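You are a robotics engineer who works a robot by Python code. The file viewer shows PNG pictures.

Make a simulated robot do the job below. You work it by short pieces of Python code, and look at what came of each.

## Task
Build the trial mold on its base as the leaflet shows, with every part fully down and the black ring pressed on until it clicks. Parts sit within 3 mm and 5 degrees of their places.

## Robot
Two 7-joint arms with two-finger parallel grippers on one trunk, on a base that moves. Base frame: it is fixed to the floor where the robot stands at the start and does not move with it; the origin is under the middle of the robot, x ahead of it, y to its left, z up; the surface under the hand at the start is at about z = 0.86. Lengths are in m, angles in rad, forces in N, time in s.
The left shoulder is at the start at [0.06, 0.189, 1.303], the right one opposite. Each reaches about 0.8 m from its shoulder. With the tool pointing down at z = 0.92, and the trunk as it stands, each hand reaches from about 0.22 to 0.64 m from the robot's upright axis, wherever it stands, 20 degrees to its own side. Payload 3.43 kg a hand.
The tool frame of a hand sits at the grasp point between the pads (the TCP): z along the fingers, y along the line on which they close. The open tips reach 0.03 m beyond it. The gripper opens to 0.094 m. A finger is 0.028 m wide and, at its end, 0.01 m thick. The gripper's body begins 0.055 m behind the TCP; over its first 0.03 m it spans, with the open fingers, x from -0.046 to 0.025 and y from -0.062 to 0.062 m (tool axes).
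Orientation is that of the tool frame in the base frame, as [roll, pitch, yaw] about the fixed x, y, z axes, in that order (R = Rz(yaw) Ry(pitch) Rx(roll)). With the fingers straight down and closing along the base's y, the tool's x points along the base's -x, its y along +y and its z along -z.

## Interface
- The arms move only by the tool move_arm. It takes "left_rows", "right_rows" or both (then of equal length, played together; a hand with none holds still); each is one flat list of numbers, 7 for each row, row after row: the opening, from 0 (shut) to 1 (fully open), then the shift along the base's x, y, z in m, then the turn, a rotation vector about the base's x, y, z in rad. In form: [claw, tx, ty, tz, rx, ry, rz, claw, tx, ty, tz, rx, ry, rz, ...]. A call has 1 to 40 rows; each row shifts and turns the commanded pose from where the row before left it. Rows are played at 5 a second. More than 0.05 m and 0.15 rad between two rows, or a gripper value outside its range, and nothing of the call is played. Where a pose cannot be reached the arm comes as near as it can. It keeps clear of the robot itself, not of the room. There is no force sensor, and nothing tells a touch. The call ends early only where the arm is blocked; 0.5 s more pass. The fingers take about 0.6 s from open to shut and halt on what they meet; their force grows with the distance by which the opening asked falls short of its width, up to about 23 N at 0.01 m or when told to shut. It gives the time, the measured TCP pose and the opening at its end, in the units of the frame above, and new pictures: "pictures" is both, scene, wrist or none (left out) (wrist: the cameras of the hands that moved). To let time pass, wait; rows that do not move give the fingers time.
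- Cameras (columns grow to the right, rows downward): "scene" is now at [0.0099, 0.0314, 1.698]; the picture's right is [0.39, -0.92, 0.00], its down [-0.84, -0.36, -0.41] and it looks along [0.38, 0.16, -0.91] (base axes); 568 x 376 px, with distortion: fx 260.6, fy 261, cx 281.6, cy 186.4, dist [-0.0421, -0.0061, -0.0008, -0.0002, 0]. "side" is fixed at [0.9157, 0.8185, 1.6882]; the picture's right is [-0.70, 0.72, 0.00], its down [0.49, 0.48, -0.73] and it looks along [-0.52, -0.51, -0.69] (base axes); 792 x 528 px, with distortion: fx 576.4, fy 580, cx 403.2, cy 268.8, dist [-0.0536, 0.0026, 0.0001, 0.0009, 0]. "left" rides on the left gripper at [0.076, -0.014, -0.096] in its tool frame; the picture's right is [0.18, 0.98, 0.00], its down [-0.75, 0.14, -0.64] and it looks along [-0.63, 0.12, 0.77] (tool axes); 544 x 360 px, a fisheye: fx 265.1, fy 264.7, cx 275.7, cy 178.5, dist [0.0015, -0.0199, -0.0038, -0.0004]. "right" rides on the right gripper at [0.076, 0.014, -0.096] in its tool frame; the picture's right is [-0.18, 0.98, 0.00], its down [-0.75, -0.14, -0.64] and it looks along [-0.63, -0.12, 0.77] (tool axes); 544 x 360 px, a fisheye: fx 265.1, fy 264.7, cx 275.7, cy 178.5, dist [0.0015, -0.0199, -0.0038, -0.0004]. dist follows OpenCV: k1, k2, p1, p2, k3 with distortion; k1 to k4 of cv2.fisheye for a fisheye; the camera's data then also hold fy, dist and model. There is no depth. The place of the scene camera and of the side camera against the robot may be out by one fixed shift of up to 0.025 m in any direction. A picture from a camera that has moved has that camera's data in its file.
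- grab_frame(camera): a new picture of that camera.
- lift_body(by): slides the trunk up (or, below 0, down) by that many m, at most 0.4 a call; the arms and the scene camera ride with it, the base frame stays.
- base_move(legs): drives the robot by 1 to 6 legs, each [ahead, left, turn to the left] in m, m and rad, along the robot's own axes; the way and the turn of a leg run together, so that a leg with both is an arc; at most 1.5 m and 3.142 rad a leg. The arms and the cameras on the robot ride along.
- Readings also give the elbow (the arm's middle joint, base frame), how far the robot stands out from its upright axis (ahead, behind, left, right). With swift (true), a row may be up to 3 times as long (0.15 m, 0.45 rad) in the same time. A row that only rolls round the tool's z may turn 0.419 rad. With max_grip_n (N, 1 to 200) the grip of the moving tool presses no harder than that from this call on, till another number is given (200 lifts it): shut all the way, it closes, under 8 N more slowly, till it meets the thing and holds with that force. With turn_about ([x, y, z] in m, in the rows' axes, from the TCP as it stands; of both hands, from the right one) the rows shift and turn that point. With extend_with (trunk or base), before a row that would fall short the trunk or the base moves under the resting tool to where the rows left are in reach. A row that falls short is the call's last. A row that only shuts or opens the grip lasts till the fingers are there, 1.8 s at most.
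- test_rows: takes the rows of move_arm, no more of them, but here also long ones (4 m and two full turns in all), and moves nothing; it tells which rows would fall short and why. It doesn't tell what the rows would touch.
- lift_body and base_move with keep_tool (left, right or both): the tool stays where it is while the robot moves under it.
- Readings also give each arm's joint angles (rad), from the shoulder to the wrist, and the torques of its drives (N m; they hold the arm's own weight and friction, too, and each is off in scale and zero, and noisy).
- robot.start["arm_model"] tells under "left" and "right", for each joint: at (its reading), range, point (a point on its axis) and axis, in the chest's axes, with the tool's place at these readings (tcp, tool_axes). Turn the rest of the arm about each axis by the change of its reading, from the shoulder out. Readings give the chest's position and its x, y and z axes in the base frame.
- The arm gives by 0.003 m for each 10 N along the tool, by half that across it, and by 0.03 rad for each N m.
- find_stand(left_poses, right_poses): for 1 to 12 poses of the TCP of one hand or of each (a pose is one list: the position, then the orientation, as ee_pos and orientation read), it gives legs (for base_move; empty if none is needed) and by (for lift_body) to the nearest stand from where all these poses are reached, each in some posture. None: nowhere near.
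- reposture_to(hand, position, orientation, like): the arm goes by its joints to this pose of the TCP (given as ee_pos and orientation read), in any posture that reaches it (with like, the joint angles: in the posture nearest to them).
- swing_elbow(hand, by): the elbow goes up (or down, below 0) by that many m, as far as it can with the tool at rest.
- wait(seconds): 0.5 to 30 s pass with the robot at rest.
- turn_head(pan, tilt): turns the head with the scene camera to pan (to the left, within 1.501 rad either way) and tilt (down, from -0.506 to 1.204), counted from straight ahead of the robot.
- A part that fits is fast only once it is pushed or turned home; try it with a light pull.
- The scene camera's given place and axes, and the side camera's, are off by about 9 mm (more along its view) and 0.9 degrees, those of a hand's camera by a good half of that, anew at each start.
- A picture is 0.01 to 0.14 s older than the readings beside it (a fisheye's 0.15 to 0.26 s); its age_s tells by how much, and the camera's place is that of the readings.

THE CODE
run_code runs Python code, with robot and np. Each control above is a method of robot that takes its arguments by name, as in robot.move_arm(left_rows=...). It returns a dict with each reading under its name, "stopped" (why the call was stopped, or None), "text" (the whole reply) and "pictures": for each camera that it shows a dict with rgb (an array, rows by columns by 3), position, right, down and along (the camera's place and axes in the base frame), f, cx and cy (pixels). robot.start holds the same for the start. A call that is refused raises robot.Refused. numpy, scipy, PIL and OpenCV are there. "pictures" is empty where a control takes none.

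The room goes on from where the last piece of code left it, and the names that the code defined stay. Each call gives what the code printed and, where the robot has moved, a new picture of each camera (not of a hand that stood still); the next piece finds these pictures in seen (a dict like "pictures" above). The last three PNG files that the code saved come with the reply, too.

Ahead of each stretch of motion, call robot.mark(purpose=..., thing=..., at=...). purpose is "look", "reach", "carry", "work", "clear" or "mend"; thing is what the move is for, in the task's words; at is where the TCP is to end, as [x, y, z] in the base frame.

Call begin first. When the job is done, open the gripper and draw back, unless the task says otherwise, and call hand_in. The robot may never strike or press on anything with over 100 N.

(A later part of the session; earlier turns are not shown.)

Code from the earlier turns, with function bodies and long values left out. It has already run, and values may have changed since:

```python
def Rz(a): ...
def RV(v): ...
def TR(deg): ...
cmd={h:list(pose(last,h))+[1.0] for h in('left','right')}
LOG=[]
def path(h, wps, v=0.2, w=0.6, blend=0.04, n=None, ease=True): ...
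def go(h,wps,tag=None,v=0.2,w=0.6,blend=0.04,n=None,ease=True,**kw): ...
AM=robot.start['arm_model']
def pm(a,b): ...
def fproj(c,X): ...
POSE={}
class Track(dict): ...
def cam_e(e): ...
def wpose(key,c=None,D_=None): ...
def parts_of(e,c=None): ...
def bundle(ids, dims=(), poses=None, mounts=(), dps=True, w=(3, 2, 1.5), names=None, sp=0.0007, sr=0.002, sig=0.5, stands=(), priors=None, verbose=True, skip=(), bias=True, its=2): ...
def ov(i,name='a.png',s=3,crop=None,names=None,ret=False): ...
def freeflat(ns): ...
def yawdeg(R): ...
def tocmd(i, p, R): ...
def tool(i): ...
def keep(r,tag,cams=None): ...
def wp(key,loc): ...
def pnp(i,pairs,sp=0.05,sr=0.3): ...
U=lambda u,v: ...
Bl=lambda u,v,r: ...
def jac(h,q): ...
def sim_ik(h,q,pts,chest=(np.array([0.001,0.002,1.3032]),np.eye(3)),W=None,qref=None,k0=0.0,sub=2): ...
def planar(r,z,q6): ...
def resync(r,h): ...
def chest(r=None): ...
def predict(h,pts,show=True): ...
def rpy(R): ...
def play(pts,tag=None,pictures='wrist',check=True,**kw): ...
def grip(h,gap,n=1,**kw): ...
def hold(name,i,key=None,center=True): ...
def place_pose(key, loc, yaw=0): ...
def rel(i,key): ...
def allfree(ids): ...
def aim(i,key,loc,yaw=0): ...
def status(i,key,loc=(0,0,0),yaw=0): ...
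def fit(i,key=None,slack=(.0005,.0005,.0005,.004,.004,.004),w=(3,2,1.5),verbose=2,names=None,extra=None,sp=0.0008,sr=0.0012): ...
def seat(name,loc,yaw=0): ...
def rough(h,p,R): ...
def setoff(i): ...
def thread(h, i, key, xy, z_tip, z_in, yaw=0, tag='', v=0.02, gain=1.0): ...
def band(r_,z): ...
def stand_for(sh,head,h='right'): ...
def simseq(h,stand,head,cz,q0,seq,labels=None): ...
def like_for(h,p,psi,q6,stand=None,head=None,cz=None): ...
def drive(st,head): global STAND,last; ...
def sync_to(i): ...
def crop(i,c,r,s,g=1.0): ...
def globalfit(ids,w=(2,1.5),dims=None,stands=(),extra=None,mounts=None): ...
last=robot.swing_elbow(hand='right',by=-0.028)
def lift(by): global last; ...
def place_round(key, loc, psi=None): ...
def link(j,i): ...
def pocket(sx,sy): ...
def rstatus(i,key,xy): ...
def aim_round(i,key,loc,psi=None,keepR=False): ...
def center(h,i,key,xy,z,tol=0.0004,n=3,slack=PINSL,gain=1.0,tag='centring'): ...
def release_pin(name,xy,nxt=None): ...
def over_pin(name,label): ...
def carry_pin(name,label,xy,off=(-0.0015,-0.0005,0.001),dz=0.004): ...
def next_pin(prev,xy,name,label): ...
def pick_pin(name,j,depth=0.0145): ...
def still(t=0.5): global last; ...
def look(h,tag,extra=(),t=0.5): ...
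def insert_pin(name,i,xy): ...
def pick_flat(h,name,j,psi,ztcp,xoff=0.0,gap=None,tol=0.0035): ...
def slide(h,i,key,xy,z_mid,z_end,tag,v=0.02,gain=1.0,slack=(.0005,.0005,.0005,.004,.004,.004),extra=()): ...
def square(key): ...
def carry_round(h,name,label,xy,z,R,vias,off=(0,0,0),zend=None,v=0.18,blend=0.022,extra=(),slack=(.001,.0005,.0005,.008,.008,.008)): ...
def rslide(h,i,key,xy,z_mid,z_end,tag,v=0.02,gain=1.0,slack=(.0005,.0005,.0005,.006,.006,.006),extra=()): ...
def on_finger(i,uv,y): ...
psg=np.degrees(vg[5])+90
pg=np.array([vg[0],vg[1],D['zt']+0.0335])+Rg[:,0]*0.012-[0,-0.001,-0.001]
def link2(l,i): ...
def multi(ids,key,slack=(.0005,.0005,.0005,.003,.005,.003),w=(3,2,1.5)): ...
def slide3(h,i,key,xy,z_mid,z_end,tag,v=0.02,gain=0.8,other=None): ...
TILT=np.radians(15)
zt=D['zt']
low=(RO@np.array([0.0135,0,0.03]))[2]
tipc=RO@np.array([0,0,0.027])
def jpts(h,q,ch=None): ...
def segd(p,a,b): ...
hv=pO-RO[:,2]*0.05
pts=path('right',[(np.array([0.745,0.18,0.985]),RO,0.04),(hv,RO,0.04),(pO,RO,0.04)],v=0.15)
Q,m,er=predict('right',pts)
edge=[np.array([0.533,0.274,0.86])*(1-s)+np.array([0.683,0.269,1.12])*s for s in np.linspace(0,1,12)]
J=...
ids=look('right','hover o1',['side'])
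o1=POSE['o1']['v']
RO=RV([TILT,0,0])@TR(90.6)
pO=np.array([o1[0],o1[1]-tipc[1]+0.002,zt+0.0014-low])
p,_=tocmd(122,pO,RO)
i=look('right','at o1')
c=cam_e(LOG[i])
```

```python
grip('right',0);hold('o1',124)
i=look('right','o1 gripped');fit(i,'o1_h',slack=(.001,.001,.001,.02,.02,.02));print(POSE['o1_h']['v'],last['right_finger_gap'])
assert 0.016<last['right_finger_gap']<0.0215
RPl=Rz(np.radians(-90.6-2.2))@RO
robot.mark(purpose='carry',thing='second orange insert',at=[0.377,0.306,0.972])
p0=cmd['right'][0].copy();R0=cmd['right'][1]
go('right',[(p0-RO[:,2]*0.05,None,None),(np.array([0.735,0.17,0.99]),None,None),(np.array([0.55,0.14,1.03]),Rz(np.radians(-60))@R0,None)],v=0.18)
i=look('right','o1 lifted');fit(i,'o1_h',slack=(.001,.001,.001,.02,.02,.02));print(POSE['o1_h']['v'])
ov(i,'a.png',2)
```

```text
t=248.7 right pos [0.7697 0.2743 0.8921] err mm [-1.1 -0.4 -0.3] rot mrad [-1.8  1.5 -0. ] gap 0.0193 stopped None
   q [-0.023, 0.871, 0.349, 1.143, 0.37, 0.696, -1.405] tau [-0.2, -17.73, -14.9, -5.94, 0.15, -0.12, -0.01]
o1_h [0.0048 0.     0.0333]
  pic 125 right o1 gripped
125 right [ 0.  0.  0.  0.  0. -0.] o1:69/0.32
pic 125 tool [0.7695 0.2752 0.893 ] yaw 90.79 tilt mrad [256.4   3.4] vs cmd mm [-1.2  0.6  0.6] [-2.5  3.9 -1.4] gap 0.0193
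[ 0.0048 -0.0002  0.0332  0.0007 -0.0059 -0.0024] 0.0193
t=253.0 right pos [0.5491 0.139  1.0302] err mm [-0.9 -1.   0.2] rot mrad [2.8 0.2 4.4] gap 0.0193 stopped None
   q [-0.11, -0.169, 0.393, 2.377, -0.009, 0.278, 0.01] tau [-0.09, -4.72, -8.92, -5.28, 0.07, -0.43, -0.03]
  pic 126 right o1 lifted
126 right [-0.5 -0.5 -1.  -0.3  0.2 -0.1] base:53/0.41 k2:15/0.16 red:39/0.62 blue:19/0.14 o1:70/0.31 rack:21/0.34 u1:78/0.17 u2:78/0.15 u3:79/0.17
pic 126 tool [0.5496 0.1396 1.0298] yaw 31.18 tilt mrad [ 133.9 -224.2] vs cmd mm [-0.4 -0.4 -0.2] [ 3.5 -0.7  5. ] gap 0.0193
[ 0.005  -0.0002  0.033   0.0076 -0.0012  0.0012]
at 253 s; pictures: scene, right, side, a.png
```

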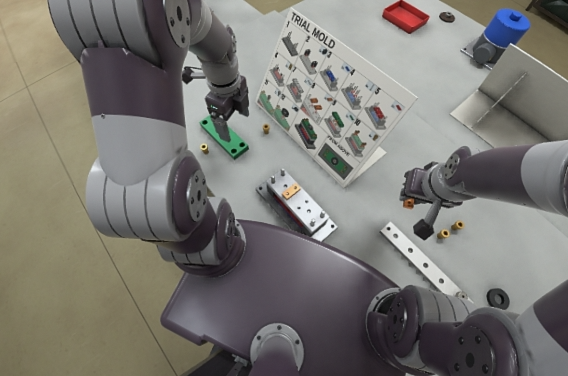

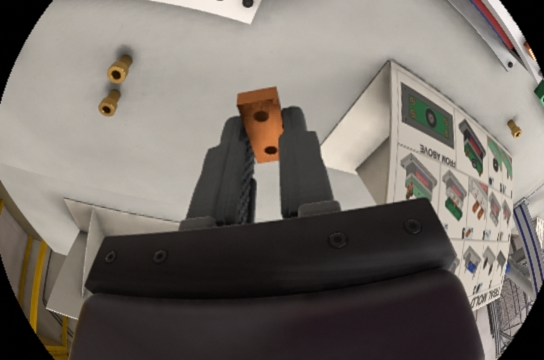

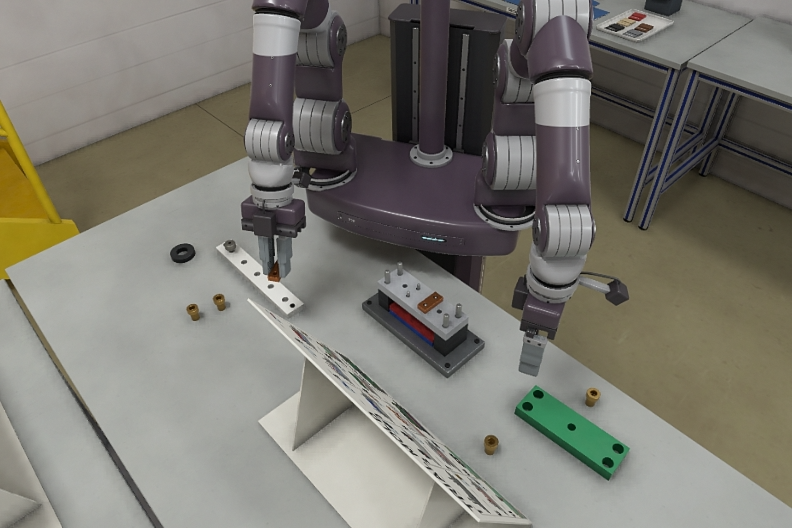

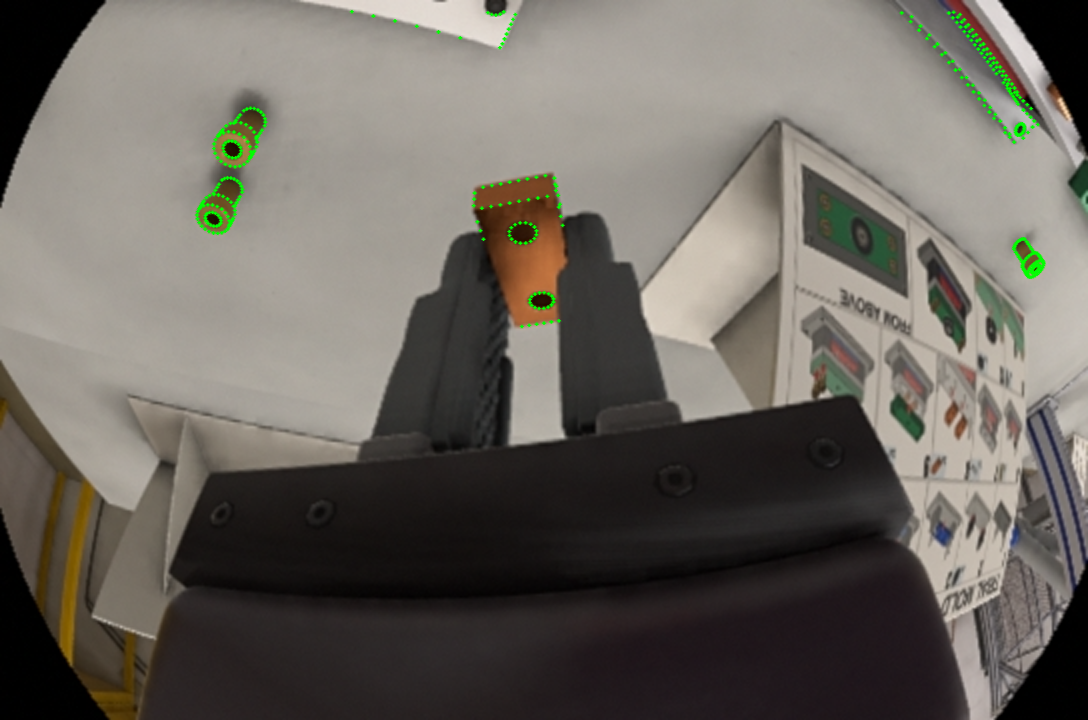

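```python
_,pb,Rb=wpose('base');M=lambda x,y,z:np.r_[(pb+Rb@np.array([x,y,0]))[:2],z];print(pb)
qr=np.array(last['right_joint angles']);ql=np.array(last['left_joint angles'])
def trial(st,hd,cz):
    print('==',st,hd,cz)
    q=simseq('right',st,hd,cz,qr,[('o1 over',(0.377,0.306,1.01),RPl),('o1 down',(0.377,0.306,0.972),RPl),('up',(0.37,0.30,1.03),RPl),
      ('u1 hov',(0.62,0.01,0.96),10),('u1',(0.62,0.01,0.911),10),('u1 up',(0.62,0.01,0.98),10),('via',(0.44,0.21,1.045),-2),('over',M(0.016,-0.074,1.03),-2),('down',M(0.016,-0.074,1.003),-2),('up',M(0.016,-0.074,1.035),-2),
      ('u2 hov',(0.671,-0.005,0.96),10),('u2',(0.671,-0.005,0.911),10),('u2 up',(0.671,-0.005,0.97),10),('via',(0.42,0.21,1.045),-2),('over',M(-0.016,-0.074,1.03),-2),('down',M(-0.016,-0.074,1.003),-2),
      ('spr hov',(0.518,-0.106,0.97),0),('spr',(0.518,-0.106,0.915),0),('up',(0.518,-0.106,0.98),0),('over',M(0,0,1.045),-2),('down',M(0,0,1.003),-2),
      ('ring',(0.593,-0.187,0.892),0),('over',M(0,0,1.035),-2),('down',M(0,0,1.003),-2)])
    q=simseq('left',st,hd,cz,ql,[('gr hov',(0.383,0.645,0.96),-89),('gr',(0.383,0.645,0.893),-89),('up',(0.383,0.6,1.02),-90),('over',M(0,0,1.02),-92),('down',M(0,0,0.983),-92),('up',M(0,0,1.03),-92),
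      ('u3',(0.495,0.581,0.911),0),('via',(0.43,0.47,1.045),-2),('over',M(0.016,0.074,1.03),-2),('down',M(0.016,0.074,1.003),-2),('u4',(0.309,0.65,0.911),0),('via',(0.36,0.47,1.045),-2),('down',M(-0.016,0.074,1.003),-2)])
trial((0.055,0.20),20,1.136)
```

```text
[0.3844 0.3293 0.8777]
== (0.055, 0.2) 20 1.136
o1 over    [-0.72  0.03  0.55  1.95 -0.46  0.55  1.49] J6 0.28..0.55 margin 0.15 err 0.0000
o1 down    [-0.72  0.09  0.63  1.92 -0.57  0.45  1.61] J6 0.45..0.53 margin 0.36 err 0.0000
up         [-0.73 -0.02  0.51  1.99 -0.43  0.6   1.46] J6 0.46..0.60 margin 0.30 err 0.0000
u1 hov     [ 0.53  0.61  0.4   1.34  0.31  0.91 -2.15] J6 0.25..0.91 margin 0.05 err 0.0000
u1         [ 0.53  0.7   0.44  1.31  0.34  0.82 -2.19] J6 0.82..0.90 margin 0.06 err 0.0000
u1 up      [ 0.53  0.58  0.38  1.34  0.3   0.96 -2.13] J6 0.83..0.96 margin 0.00 err 0.0000
via        [-0.07 -0.07  0.49  2.02  0.4   0.63 -1.45] J6 0.63..0.94 margin 0.02 err 0.0000
over       [-0.28 -0.09  0.51  2.08  0.43  0.51 -1.28] J6 0.51..0.62 margin 0.23 err 0.0000
down       [-0.28 -0.05  0.58  2.06  0.51  0.43 -1.37] J6 0.43..0.50 margin 0.23 err 0.0000
up         [-0.28 -0.09  0.5   2.08  0.41  0.53 -1.27] J6 0.45..0.53 margin 0.22 err 0.0000
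u2 hov     [ 0.54  0.81  0.29  1.08  0.28  1.07 -2.1 ] J6 0.53..1.07 margin -0.11 err 0.0000
u2         [ 0.54  0.9   0.33  1.05  0.29  0.99 -2.13] J6 0.99..1.06 margin -0.10 err 0.0000
u2 up      [ 0.54  0.8   0.29  1.08  0.27  1.09 -2.1 ] J6 1.00..1.09 margin -0.13 err 0.0000
via        [-0.1  -0.14  0.51  2.07  0.41  0.61 -1.43] J6 0.61..1.07 margin -0.11 err 0.0000
over       [-0.36 -0.17  0.54  2.15  0.43  0.48 -1.21] J6 0.48..0.60 margin 0.15 err 0.0000
down       [-0.36 -0.14  0.62  2.14  0.52  0.39 -1.31] J6 0.39..0.46 margin 0.15 err 0.0000
spr hov    [ 0.88  0.31  0.63  1.5   0.3   0.85 -2.33] J6 0.40..0.85 margin 0.11 err 0.0000
spr        [ 0.88  0.41  0.69  1.46  0.34  0.74 -2.39] J6 0.74..0.84 margin 0.12 err 0.0000
up         [ 0.88  0.29  0.62  1.51  0.29  0.88 -2.32] J6 0.75..0.88 margin 0.08 err 0.0000
over       [-0.5  -0.03  0.53  1.89  0.31  0.57 -0.95] J6 0.56..0.87 margin 0.09 err 0.0000
down       [-0.5   0.03  0.61  1.88  0.39  0.44 -1.04] J6 0.44..0.55 margin 0.29 err 0.0000
ring       [ 0.94  0.82  0.53  0.95  0.26  1.   -2.34] J6 0.44..1.00 margin -0.04 err 0.0000
over       [-0.5  -0.05  0.61  1.85  0.32  0.55 -0.96] J6 0.53..0.99 margin -0.03 err 0.0000
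down       [-0.5  -0.    0.67  1.84  0.38  0.46 -1.03] J6 0.46..0.53 margin 0.27 err 0.0000
gr hov     [ 0.37  0.29  0.61  1.62  0.4   0.44 -1.04] J6 0.44..0.72 margin 0.24 err 0.0000
gr         [ 0.37  0.41  0.74  1.52  0.57  0.32 -1.21] J6 0.32..0.43 margin 0.53 err 0.0000
up         [ 0.27  0.13  0.53  1.77  0.31  0.53 -0.86] J6 0.32..0.53 margin 0.43 err 0.0000
over       [-0.57 -0.02  0.53  2.   -0.13  0.37  0.32] J6 0.35..0.52 margin 0.28 err 0.0000
down       [-0.57  0.05  0.6   1.99 -0.19  0.25  0.39] J6 0.25..0.35 margin 0.31 err 0.0000
up         [-0.57 -0.03  0.5   2.01 -0.12  0.4   0.31] J6 0.27..0.40 margin 0.29 err 0.0000
u3         [-0.06  0.68  0.52  1.21 -0.39  0.7   1.6 ] J6 0.38..0.70 margin 0.26 err 0.0000
via        [-0.29  0.16  0.53  1.58 -0.34  0.87  1.72] J6 0.70..0.87 margin 0.09 err 0.0000
over       [-0.48  0.1   0.59  1.67 -0.35  0.84  1.93] J6 0.84..0.86 margin 0.10 err 0.0000
down       [-0.48  0.13  0.63  1.67 -0.38  0.77  1.96] J6 0.77..0.83 margin 0.13 err 0.0000
u4         [ 0.3   0.24  0.79  1.71 -0.71  0.32  1.6 ] J6 0.32..0.75 margin 0.21 err 0.0000
via        [-0.28 -0.05  0.57  1.86 -0.38  0.77  1.76] J6 0.33..0.77 margin 0.19 err 0.0000
down       [-0.49  0.05  0.64  1.81 -0.4   0.72  2.01] J6 0.72..0.76 margin 0.20 err 0.0000
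at 253 s; pictures: none, as the robot has not moved
```

```python
import io,contextlib,re
def summ(st,hd,cz):
    f=io.StringIO()
    with contextlib.redirect_stdout(f): trial(st,hd,cz)
    L=f.getvalue().splitlines()[1:];rows=[(l[:10].strip(),)+tuple(map(float,re.search(r'J6 (\S+)\.\.(\S+) margin (\S+)',l).groups())) for l in L]
    print(st,hd,cz,'low:',[(k,a[0],a[1]) for k,a in enumerate(rows) if a[1]<0.27],'lim:',[(k,a[0],a[3]) for k,a in enumerate(rows) if a[3]<0.04])
for st,hd in [((0.055,0.20),20),((0.07,0.17),20),((0.08,0.17),25),((0.06,0.15),15),((0.09,0.15),30),((0.08,0.14),22)]:
    for cz in (1.136,1.18): summ(st,hd,cz)
```

```text
(0.055, 0.2) 20 1.136 low: [(3, 'u1 hov', 0.25), (28, 'down', 0.25)] lim: [(5, 'u1 up', 0.0), (6, 'via', 0.02), (10, 'u2 hov', -0.11), (11, 'u2', -0.1), (12, 'u2 up', -0.13), (13, 'via', -0.11), (21, 'ring', -0.04), (22, 'over', -0.03)]
(0.055, 0.2) 20 1.18 low: [(0, 'o1 over', 0.26), (3, 'u1 hov', -0.77), (4, 'u1', -0.76), (5, 'u1 up', -0.81), (6, 'via', -0.8), (7, 'over', -0.4), (8, 'down', -0.27), (9, 'up', -0.3), (10, 'u2 hov', -0.95), (11, 'u2', -0.94), (12, 'u2 up', -0.97), (13, 'via', -0.95), (14, 'over', -0.36), (15, 'down', -0.22), (16, 'spr hov', -0.65), (17, 'spr', -0.63), (18, 'up', -0.67), (19, 'over', -0.66), (20, 'down', -0.33), (21, 'ring', -0.85), (22, 'over', -0.83), (23, 'down', -0.29), (25, 'gr', 0.26), (27, 'over', 0.17), (28, 'down', 0.11), (29, 'up', 0.12), (30, 'u3', 0.22), (34, 'u4', 0.26)] lim: [(10, 'u2 hov', 0.02), (11, 'u2', 0.02), (12, 'u2 up', 0.02), (13, 'via', 0.02), (14, 'over', -0.05), (15, 'down', -0.05), (16, 'spr hov', -0.05), (19, 'over', 0.02), (21, 'ring', 0.01), (22, 'over', 0.01)]
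(0.07, 0.17) 20 1.136 low: [(3, 'u1 hov', 0.25), (28, 'down', 0.21), (29, 'up', 0.23)] lim: [(10, 'u2 hov', -0.04), (11, 'u2', -0.03), (12, 'u2 up', -0.06), (13, 'via', -0.04)]
(0.07, 0.17) 20 1.18 low: [(0, 'o1 over', 0.26), (3, 'u1 hov', 0.04), (27, 'over', 0.13), (28, 'down', 0.06), (29, 'up', 0.06), (30, 'u3', 0.15), (34, 'u4', 0.24), (35, 'via', 0.24)] lim: [(10, 'u2 hov', -0.01), (11, 'u2', -0.0), (12, 'u2 up', -0.03), (13, 'via', -0.01), (16, 'spr hov', -0.06), (19, 'over', -0.03), (21, 'ring', 0.02), (22, 'over', 0.02)]
(0.08, 0.17) 25 1.136 low: [(3, 'u1 hov', 0.2), (28, 'down', 0.22), (29, 'up', 0.24)] lim: [(10, 'u2 hov', 0.01), (11, 'u2', 0.02), (12, 'u2 up', -0.01), (13, 'via', 0.0), (16, 'spr hov', -0.04), (19, 'over', -0.01), (22, 'over', 0.02)]
(0.08, 0.17) 25 1.18 low: [(0, 'o1 over', 0.26), (3, 'u1 hov', -0.65), (4, 'u1', -0.64), (5, 'u1 up', -0.69), (6, 'via', -0.68), (7, 'over', -0.33), (8, 'down', -0.22), (9, 'up', -0.24), (10, 'u2 hov', -0.81), (11, 'u2', -0.8), (12, 'u2 up', -0.82), (13, 'via', -0.81), (14, 'over', -0.3), (15, 'down', -0.17), (16, 'spr hov', -0.54), (17, 'spr', -0.53), (18, 'up', -0.57), (19, 'over', -0.56), (20, 'down', -0.28), (21, 'ring', -0.71), (22, 'over', -0.69), (23, 'down', -0.25), (27, 'over', 0.15), (28, 'down', 0.07), (29, 'up', 0.07), (30, 'u3', 0.17), (34, 'u4', 0.25), (35, 'via', 0.26)] lim: [(3, 'u1 hov', -0.04), (6, 'via', -0.02), (7, 'over', -0.05), (8, 'down', -0.06), (9, 'up', -0.06), (10, 'u2 hov', -0.04), (13, 'via', -0.08), (14, 'over', -0.12), (15, 'down', -0.18), (16, 'spr hov', -0.31), (19, 'over', -0.15), (21, 'ring', -0.2), (22, 'over', -0.15)]
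(0.06, 0.15) 15 1.136 low: [(28, 'down', 0.19), (29, 'up', 0.21)] lim: [(5, 'u1 up', 0.03), (10, 'u2 hov', -0.09), (11, 'u2', -0.08), (12, 'u2 up', -0.1), (13, 'via', -0.09)]
(0.06, 0.15) 15 1.18 low: [(3, 'u1 hov', 0.15), (27, 'over', 0.11), (28, 'down', 0.02), (29, 'up', 0.02), (30, 'u3', 0.1), (34, 'u4', 0.23), (35, 'via', 0.23)] lim: [(10, 'u2 hov', -0.02), (11, 'u2', -0.01), (12, 'u2 up', -0.03), (13, 'via', -0.02)]
(0.09, 0.15) 30 1.136 low: [(3, 'u1 hov', 0.17), (28, 'down', 0.23), (29, 'up', 0.25)] lim: [(16, 'spr hov', -0.13), (19, 'over', -0.1), (21, 'ring', -0.03), (22, 'over', -0.08)]
(0.09, 0.15) 30 1.18 low: [(0, 'o1 over', 0.26), (3, 'u1 hov', -0.59), (4, 'u1', -0.58), (5, 'u1 up', -0.63), (6, 'via', -0.62), (7, 'over', -0.29), (8, 'down', -0.18), (9, 'up', -0.21), (10, 'u2 hov', -0.73), (11, 'u2', -0.72), (12, 'u2 up', -0.75), (13, 'via', -0.74), (14, 'over', -0.26), (15, 'down', -0.15), (16, 'spr hov', -0.49), (17, 'spr', -0.47), (18, 'up', -0.52), (19, 'over', -0.51), (20, 'down', -0.26), (21, 'ring', -0.64), (22, 'over', -0.62), (23, 'down', -0.22), (27, 'over', 0.17), (28, 'down', 0.05), (29, 'up', 0.07), (30, 'u3', 0.19)] lim: [(3, 'u1 hov', 0.03), (6, 'via', -0.06), (7, 'over', -0.07), (8, 'down', -0.07), (9, 'up', -0.08), (10, 'u2 hov', -0.07), (13, 'via', -0.12), (14, 'over', -0.15), (15, 'down', -0.22), (16, 'spr hov', -0.4), (19, 'over', -0.22), (21, 'ring', -0.26), (22, 'over', -0.2)]
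(0.08, 0.14) 22 1.136 low: [(3, 'u1 hov', 0.24), (28, 'down', 0.2), (29, 'up', 0.22)] lim: [(10, 'u2 hov', 0.02), (11, 'u2', 0.03), (12, 'u2 up', 0.0), (13, 'via', 0.01)]
(0.08, 0.14) 22 1.18 low: [(0, 'o1 over', 0.26), (3, 'u1 hov', -0.01), (7, 'over', 0.25), (8, 'down', 0.19), (9, 'up', 0.2), (14, 'over', 0.2), (15, 'down', 0.15), (16, 'spr hov', 0.15), (20, 'down', 0.23), (21, 'ring', 0.19), (22, 'over', 0.23), (23, 'down', 0.23), (27, 'over', 0.12), (28, 'down', 0.03), (29, 'up', 0.03), (30, 'u3', 0.12), (34, 'u4', 0.24), (35, 'via', 0.24)] lim: [(3, 'u1 hov', -2.99), (4, 'u1', -2.98), (5, 'u1 up', -3.01), (6, 'via', -3.01), (7, 'over', -2.79), (8, 'down', -2.66), (9, 'up', -2.76), (10, 'u2 hov', -3.07), (11, 'u2', -3.06), (12, 'u2 up', -3.07), (13, 'via', -3.07), (14, 'over', -2.74), (15, 'down', -2.55), (16, 'spr hov', -2.91), (17, 'spr', -2.9), (18, 'up', -2.94), (19, 'over', -3.05), (20, 'down', -3.03), (21, 'ring', -3.04), (22, 'over', -3.03), (23, 'down', -2.99)]
at 253 s; pictures: none, as the robot has not moved
```

```python
drive((0.055,0.20),20)
ids=look('right','stand A2',['left','side'])
bundle(ids[:2],w=(8,5,3,2,1.5),sp=0.002,sr=0.003,verbose=2)
for j in ids[:2]: tool(j)
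ov(ids[0],'a.png',2);ov(ids[1],'b.png',2)
```

```text
now [0.052, 0.2006, 0.349] None 255.3
t=255.3 left pos [0.2822 0.6033 1.0308] err mm [-0.7 -0.2  0.7] rot mrad [ 0.2 -0.5  0. ] gap 0.08 stopped None
t=255.3 right pos [0.4107 0.1651 1.0307] err mm [0.1 0.4 0.7] rot mrad [ 1.5 -1.7  4.9] gap 0.0193 stopped None
[0.0526, 0.204, 1.1382] [0.9397, 0.3419, -0.0001]
  pic 127 right stand A2
  pic 128 left stand A2
  pic 129 side stand A2
127 right [ 0.4  0.1 -0.8 -1.5  2.9 -0.4] base:192/0.23 k1:49/0.32 k2:21/0.19 red:50/0.27 blue:18/0.63 gray:178/0.18 green:164/0.16 o1:68/0.34 o2:107/0.37 rack:139/0.57 ring:59/0.16 u1:79/0.18 u2:68/0.23 u3:80/0.20 e1:18/0.24 e2:17/0.32 spr:44/0.39
128 left [-0.7  0.4 -0.  -0.3  0.1 -1.1] base:64/0.54 k2:4/0.44 green:154/0.12 u3:78/0.20 u4:68/0.60
pic 127 tool [0.4117 0.1637 1.03  ] yaw 26.26 tilt mrad [ 113.5 -232.1] vs cmd mm [ 1.1 -1.  -0. ] [2.7 1.8 7.3] gap 0.0193
pic 128 tool [0.2831 0.6022 1.0298] yaw -74.27 tilt mrad [ 2.3 -0.8] vs cmd mm [ 0.3 -1.3 -0.3] [-0.8 -0.5  1.4] gap 0.08
at 256 s; pictures: scene, right, left, side, a.png, b.png
```

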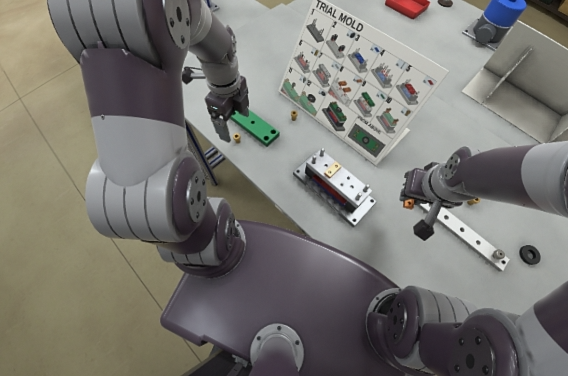

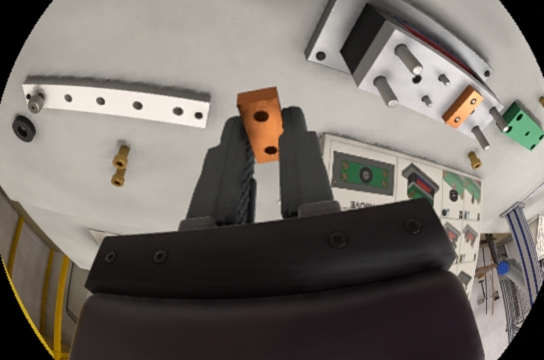

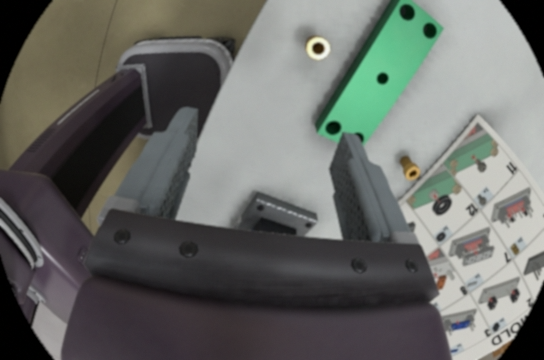

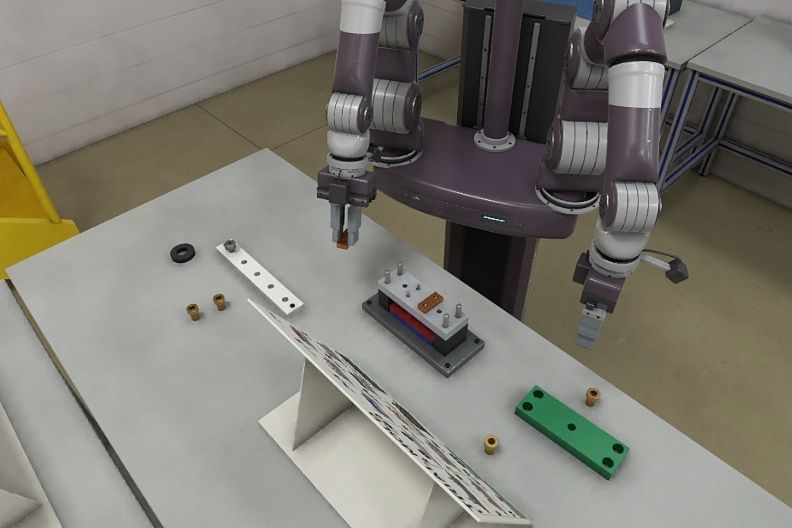

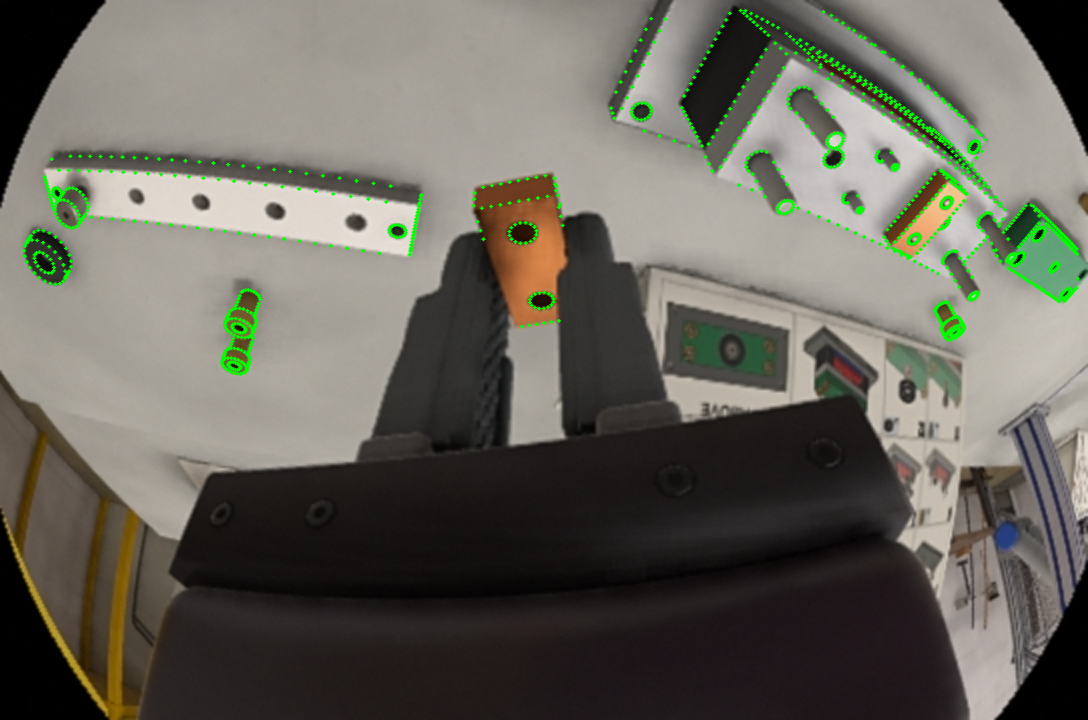

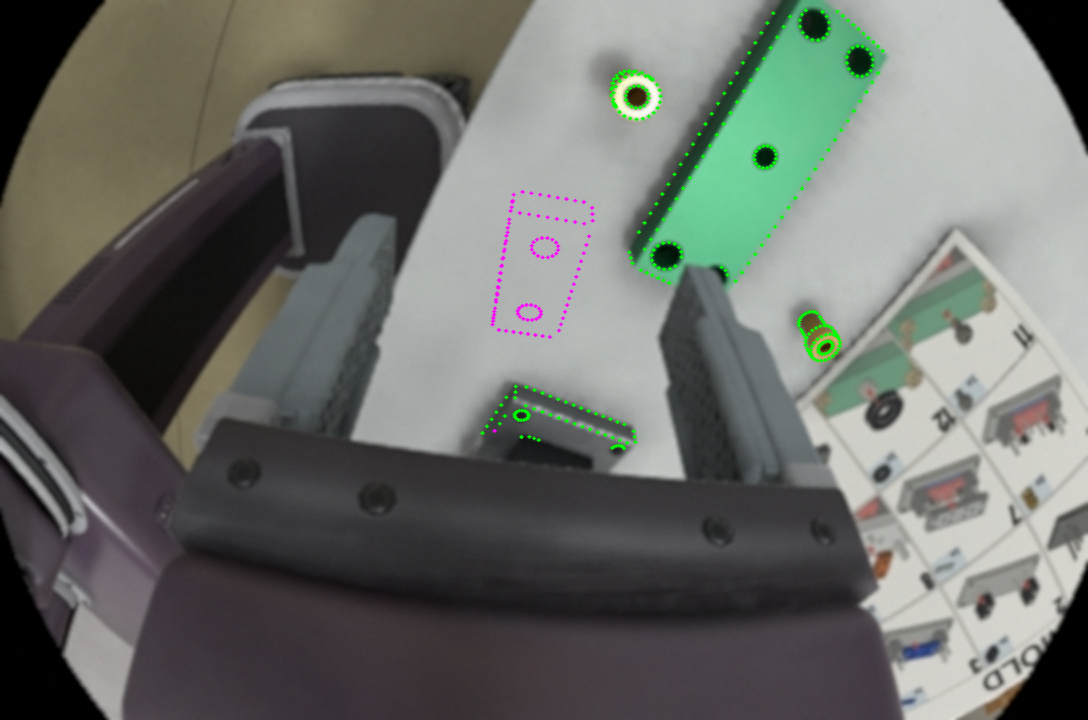

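```python
sync_to(127);sync_to(128)
print(POSE['e1_m']['v'],POSE['e2_m']['v'])
bundle([127,117],poses={'e1_m':[0,1],'e2_m':[0,1]},w=(2,1.5),verbose=2);print(POSE['e1_m']['v'],POSE['e2_m']['v'])
RXY=(-0.0006,-0.0228)
p,R=place_pose('o1_h',(*RXY,0.0775));print(p,yawdeg(R),R[:,2])
go('right',[(np.array([p[0]+0.004,p[1]-0.03,1.022]),R,None),(p+[0,0,0.02],R,None),(p,R,None)],v=0.15,blend=0.02)
ids=look('right','o1 over pins',['side']);link(ids[1],ids[0]);multi(ids,'o1_h');status(ids[0],'o1_h',(*RXY,0.0775))
ov(ids[0],'a.png',2)
```

```text
[-0.0139 -0.023   0.0065  0.      0.      0.    ] [ 0.0123 -0.0231  0.0065  0.      0.      0.    ]
127 right [ 0.4  0.1 -0.8 -1.5  2.6 -0.4] base:192/0.23 k1:49/0.32 k2:21/0.21 red:50/0.24 blue:19/0.64 gray:178/0.18 green:163/0.17 o1:68/0.34 o2:107/0.36 rack:139/0.56 ring:59/0.15 u1:78/0.20 u2:68/0.23 u3:80/0.18 e1:18/0.24 e2:18/0.34 spr:44/0.40
117 left [ 1.3  0.3 -0.8  1.4 -0.9  0.1] base:123/0.40 k2:27/0.35 gray:133/0.24 o2:99/0.36 e1:18/1.10 e2:18/1.13
[-0.0139 -0.0227  0.0065  0.      0.      0.    ] [ 0.0124 -0.023   0.0065  0.      0.      0.    ]
[0.3793 0.3066 0.9884] -1.9612093942567288 [ 0.2558 -0.0028 -0.9667]
t=257.8 right pos [0.3795 0.3062 0.9896] err mm [ 0.2 -0.4  1.2] rot mrad [ 1.5 -2.5  1.1] gap 0.0193 stopped None
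   q [-0.688, 0.07, 0.586, 1.96, -0.539, 0.45, 1.552] tau [0.04, -8.9, -12.02, -4.33, -0.1, -0.01, -0.01]
  pic 130 right o1 over pins
  pic 131 side o1 over pins
130 right [-0.8 -1.3 -1.4 -0.4 -0.1 -0.1] base:128/0.27 k1:30/0.46 k2:36/0.64 red:47/0.39 blue:28/0.80 gray:125/0.37 o1:68/0.44 o2:98/0.51
131 side [ 0.  0. -0.  0. -0.  0.] base:212/0.37 k1:28/0.23 k2:42/0.24 red:49/0.34 blue:30/0.22 gray:140/0.14 o1:42/0.36 o2:106/0.27
pic 130 o1_h: off mm [-0.3  -0.1  -0.54] rot mrad [ 0.6  1.2 -1. ] in hand [ 5.2 -0.1 32.7  7.5 -0.4  1.1]
at 258 s; pictures: scene, right, side, a.png
```

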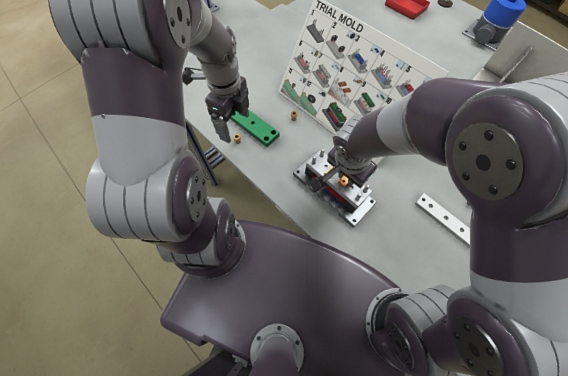

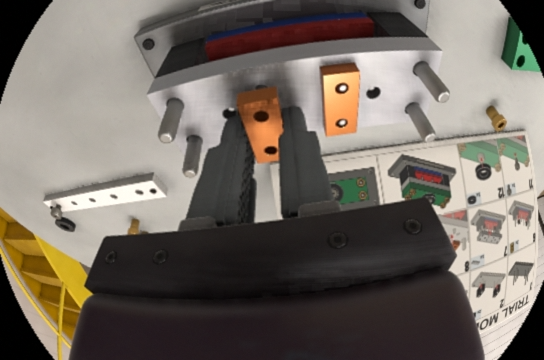

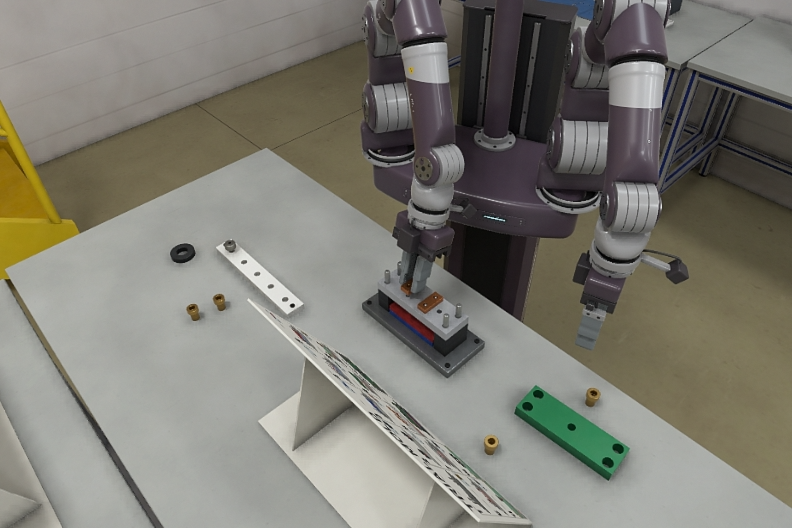

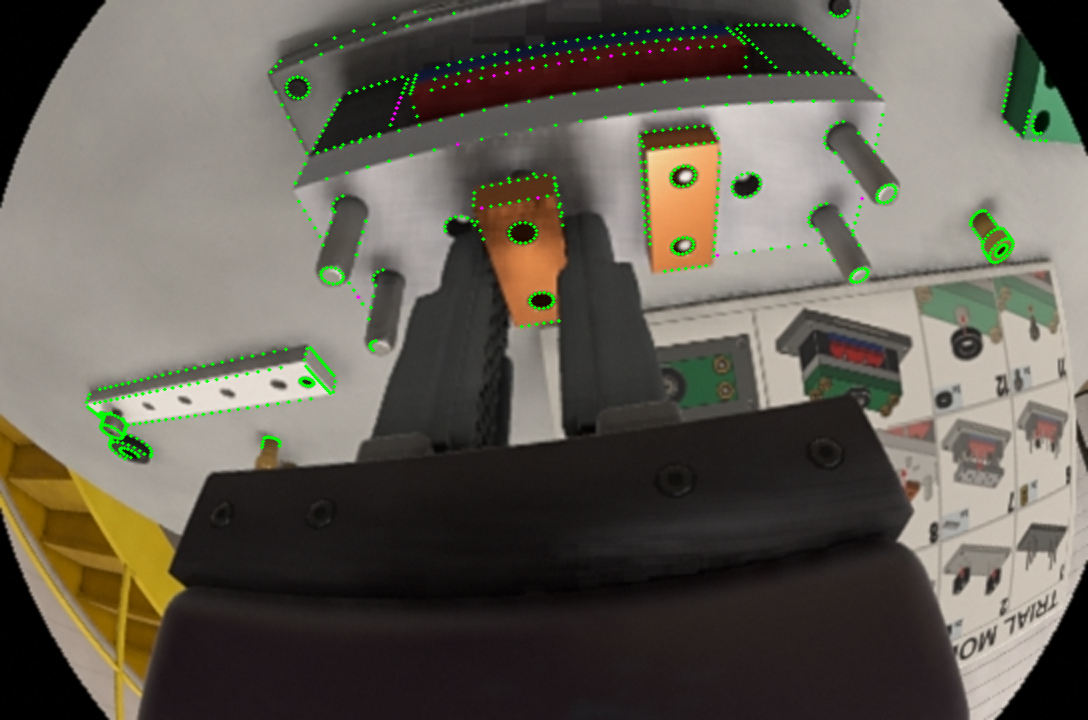

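```python
i,ok=slide3('right',130,'o1_h',RXY,None,0.0625,'o1 down',v=0.018,gain=0.5);print(ok)
ov(i,'a.png',2)
```

```text
t=259.9 right pos [0.3791 0.3059 0.9736] err mm [-0.3 -0.8 -0.3] rot mrad [-1.4 -2.4 -4.7] gap 0.0193 stopped None
   q [-0.693, 0.091, 0.628, 1.939, -0.586, 0.417, 1.607] tau [-0.45, -10.14, -12.1, -4.0, -0.02, -0.01, -0.06]
  pic 132 right o1 down
  pic 133 side o1 down
132 right [-0.9  0.1 -1.4 -0.4  0.1  1. ] base:140/0.23 k1:31/0.44 k2:33/0.46 red:49/0.35 blue:30/0.70 gray:108/0.28 o1:68/0.42 o2:93/0.39
133 side [ 0.  0. -0.  0. -0.  0.] base:222/0.36 k1:28/0.21 k2:43/0.26 red:49/0.34 blue:30/0.22 gray:129/0.12 o1:42/0.48 o2:105/0.27
pic 132 o1_h: off mm [-0.97  0.24  0.49] rot mrad [ 1.1  1.  -0.9] in hand [ 5.3 -0.1 32.6  7.5  0.   0.9]
slip [ 0.1 -0.  -0.1 -0.   0.4 -0.2]
True
at 260 s; pictures: scene, right, side, a.png
```

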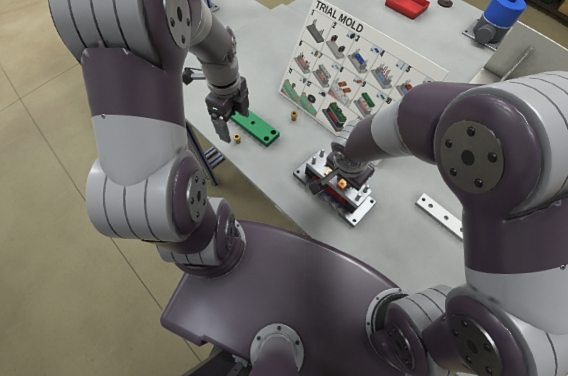

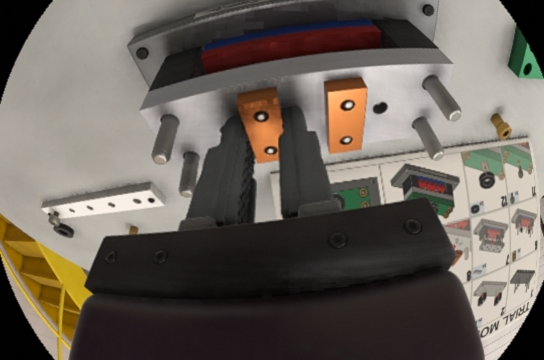

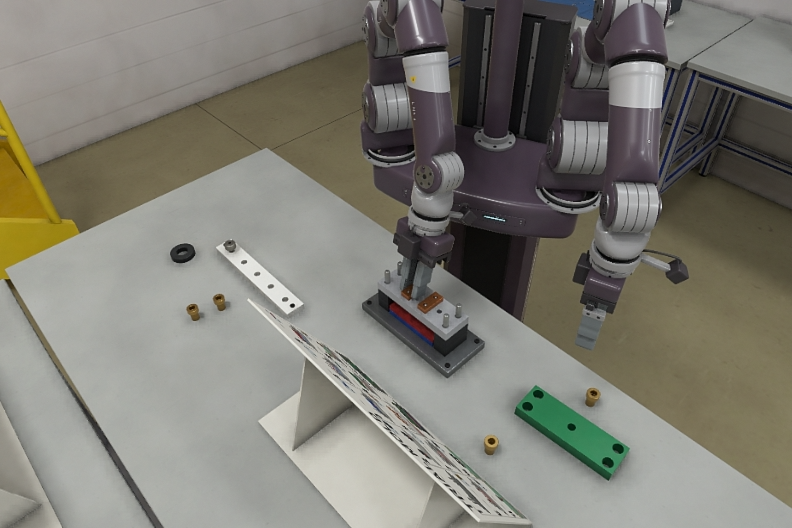

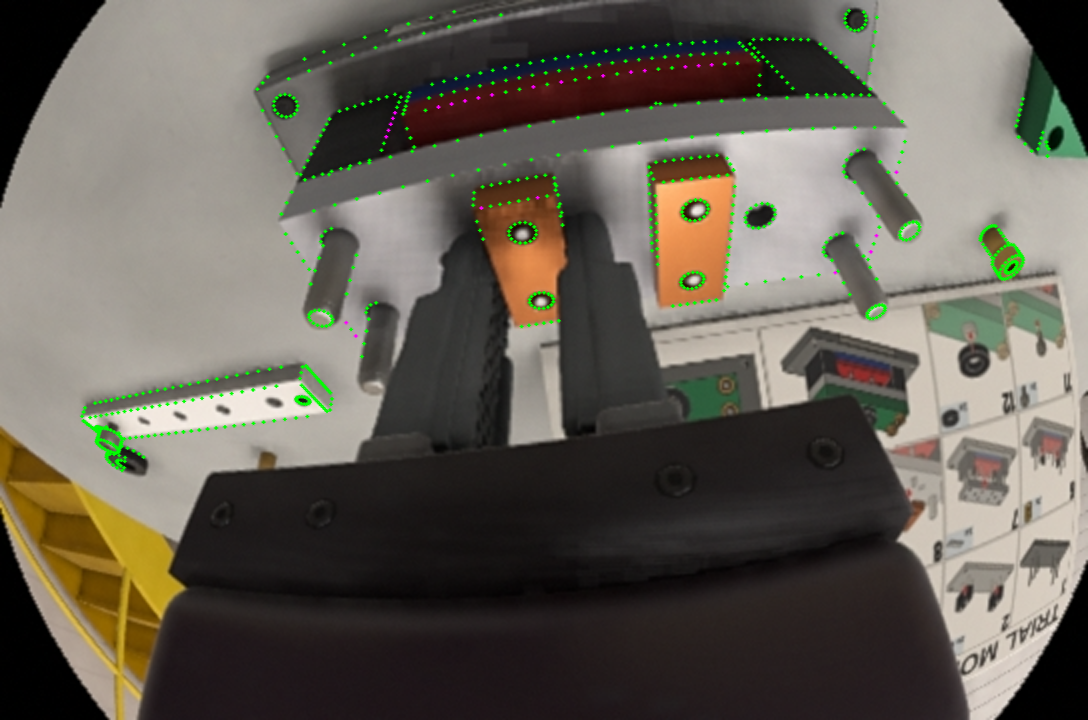

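```python
robot.mark(purpose='clear',thing='second orange insert',at=[0.42,0.155,1.03])
grip('right',0.030);seat('o1',(*RXY,0.063))
p0=cmd['right'][0].copy();R0=cmd['right'][1]
TY=lambda psi,t: Rz(np.radians(psi))@RV([0,-np.radians(t),0])@TR(0)
go('right',[(p0+[-0.004,0,0.05],None,None),(np.array([0.42,0.155,1.03]),TY(22,9),0.04)],v=0.16,blend=0.02)
g=POSE['green']['v'];psg=-90+np.degrees(g[5]);RG=TR(psg)
pg=np.array([g[0],g[1],zt+0.034])+RG[:,0]*0.010
robot.mark(purpose='reach',thing='green plate',at=[float(a) for a in pg])
go('left',[(np.array([0.36,0.655,0.99]),RG,0.072),(pg+[0,0,0.045],RG,0.072)],v=0.16)
ids=look('left','hover green',['right','side'])
fit(ids[0],extra={'green':[0,1,5]});print(POSE['green']['v'])
fit(ids[1],extra={'o1_m':[0,1,2,5]});print(POSE['o1_m']['v'],POSE['o2_m']['v'])
ov(ids[0],'a.png',2);ov(ids[1],'b.png',2)
```

```text
t=261.0 right pos [0.3789 0.3063 0.9739] err mm [-0.5 -0.4 -0. ] rot mrad [-2.3 -2.3 -2. ] gap 0.0304 stopped None
   q [-0.693, 0.093, 0.625, 1.937, -0.583, 0.419, 1.604] tau [-0.35, -9.43, -11.33, -4.22, -0.12, -0.1, 0.0]
right end q [-0.09 -0.15  0.34  2.51 -0.69  0.04  0.77] J6 min 0.04 J3 min 0.34 limit margin [1.55 0.08 0.8  0.06 2.17 0.44 1.44] err 0.0000
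Traceback (most recent call last):
  File "code99", line 5, in <module>
    go('right',[(p0+[-0.004,0,0.05],None,None),(np.array([0.42,0.155,1.03]),TY(22,9),0.04)],v=0.16,blend=0.02)
    ~~^^^^^^^^^^^^^^^^^^^^^^^^^^^^^^^^^^^^^^^^^^^^^^^^^^^^^^^^^^^^^^^^^^^^^^^^^^^^^^^^^^^^^^^^^^^^^^^^^^^^^^^^
  File "code7", line 66, in go
    def go(h,wps,tag=None,v=0.2,w=0.6,blend=0.04,n=None,ease=True,**kw): return play({h:path(h,wps,v,w,blend,n,ease)},tag,**kw)
                                                                                ~~~~^^^^^^^^^^^^^^^^^^^^^^^^^^^^^^^^^^^^^^^^^^^
  File "code22", line 7, in play
    predict(h,v);raise RuntimeError('path near a singular pose or a limit')
                 ^^^^^^^^^^^^^^^^^^^^^^^^^^^^^^^^^^^^^^^^^^^^^^^^^^^^^^^^^^
RuntimeError: path near a singular pose or a limit
at 261 s; pictures: scene, right, side
```

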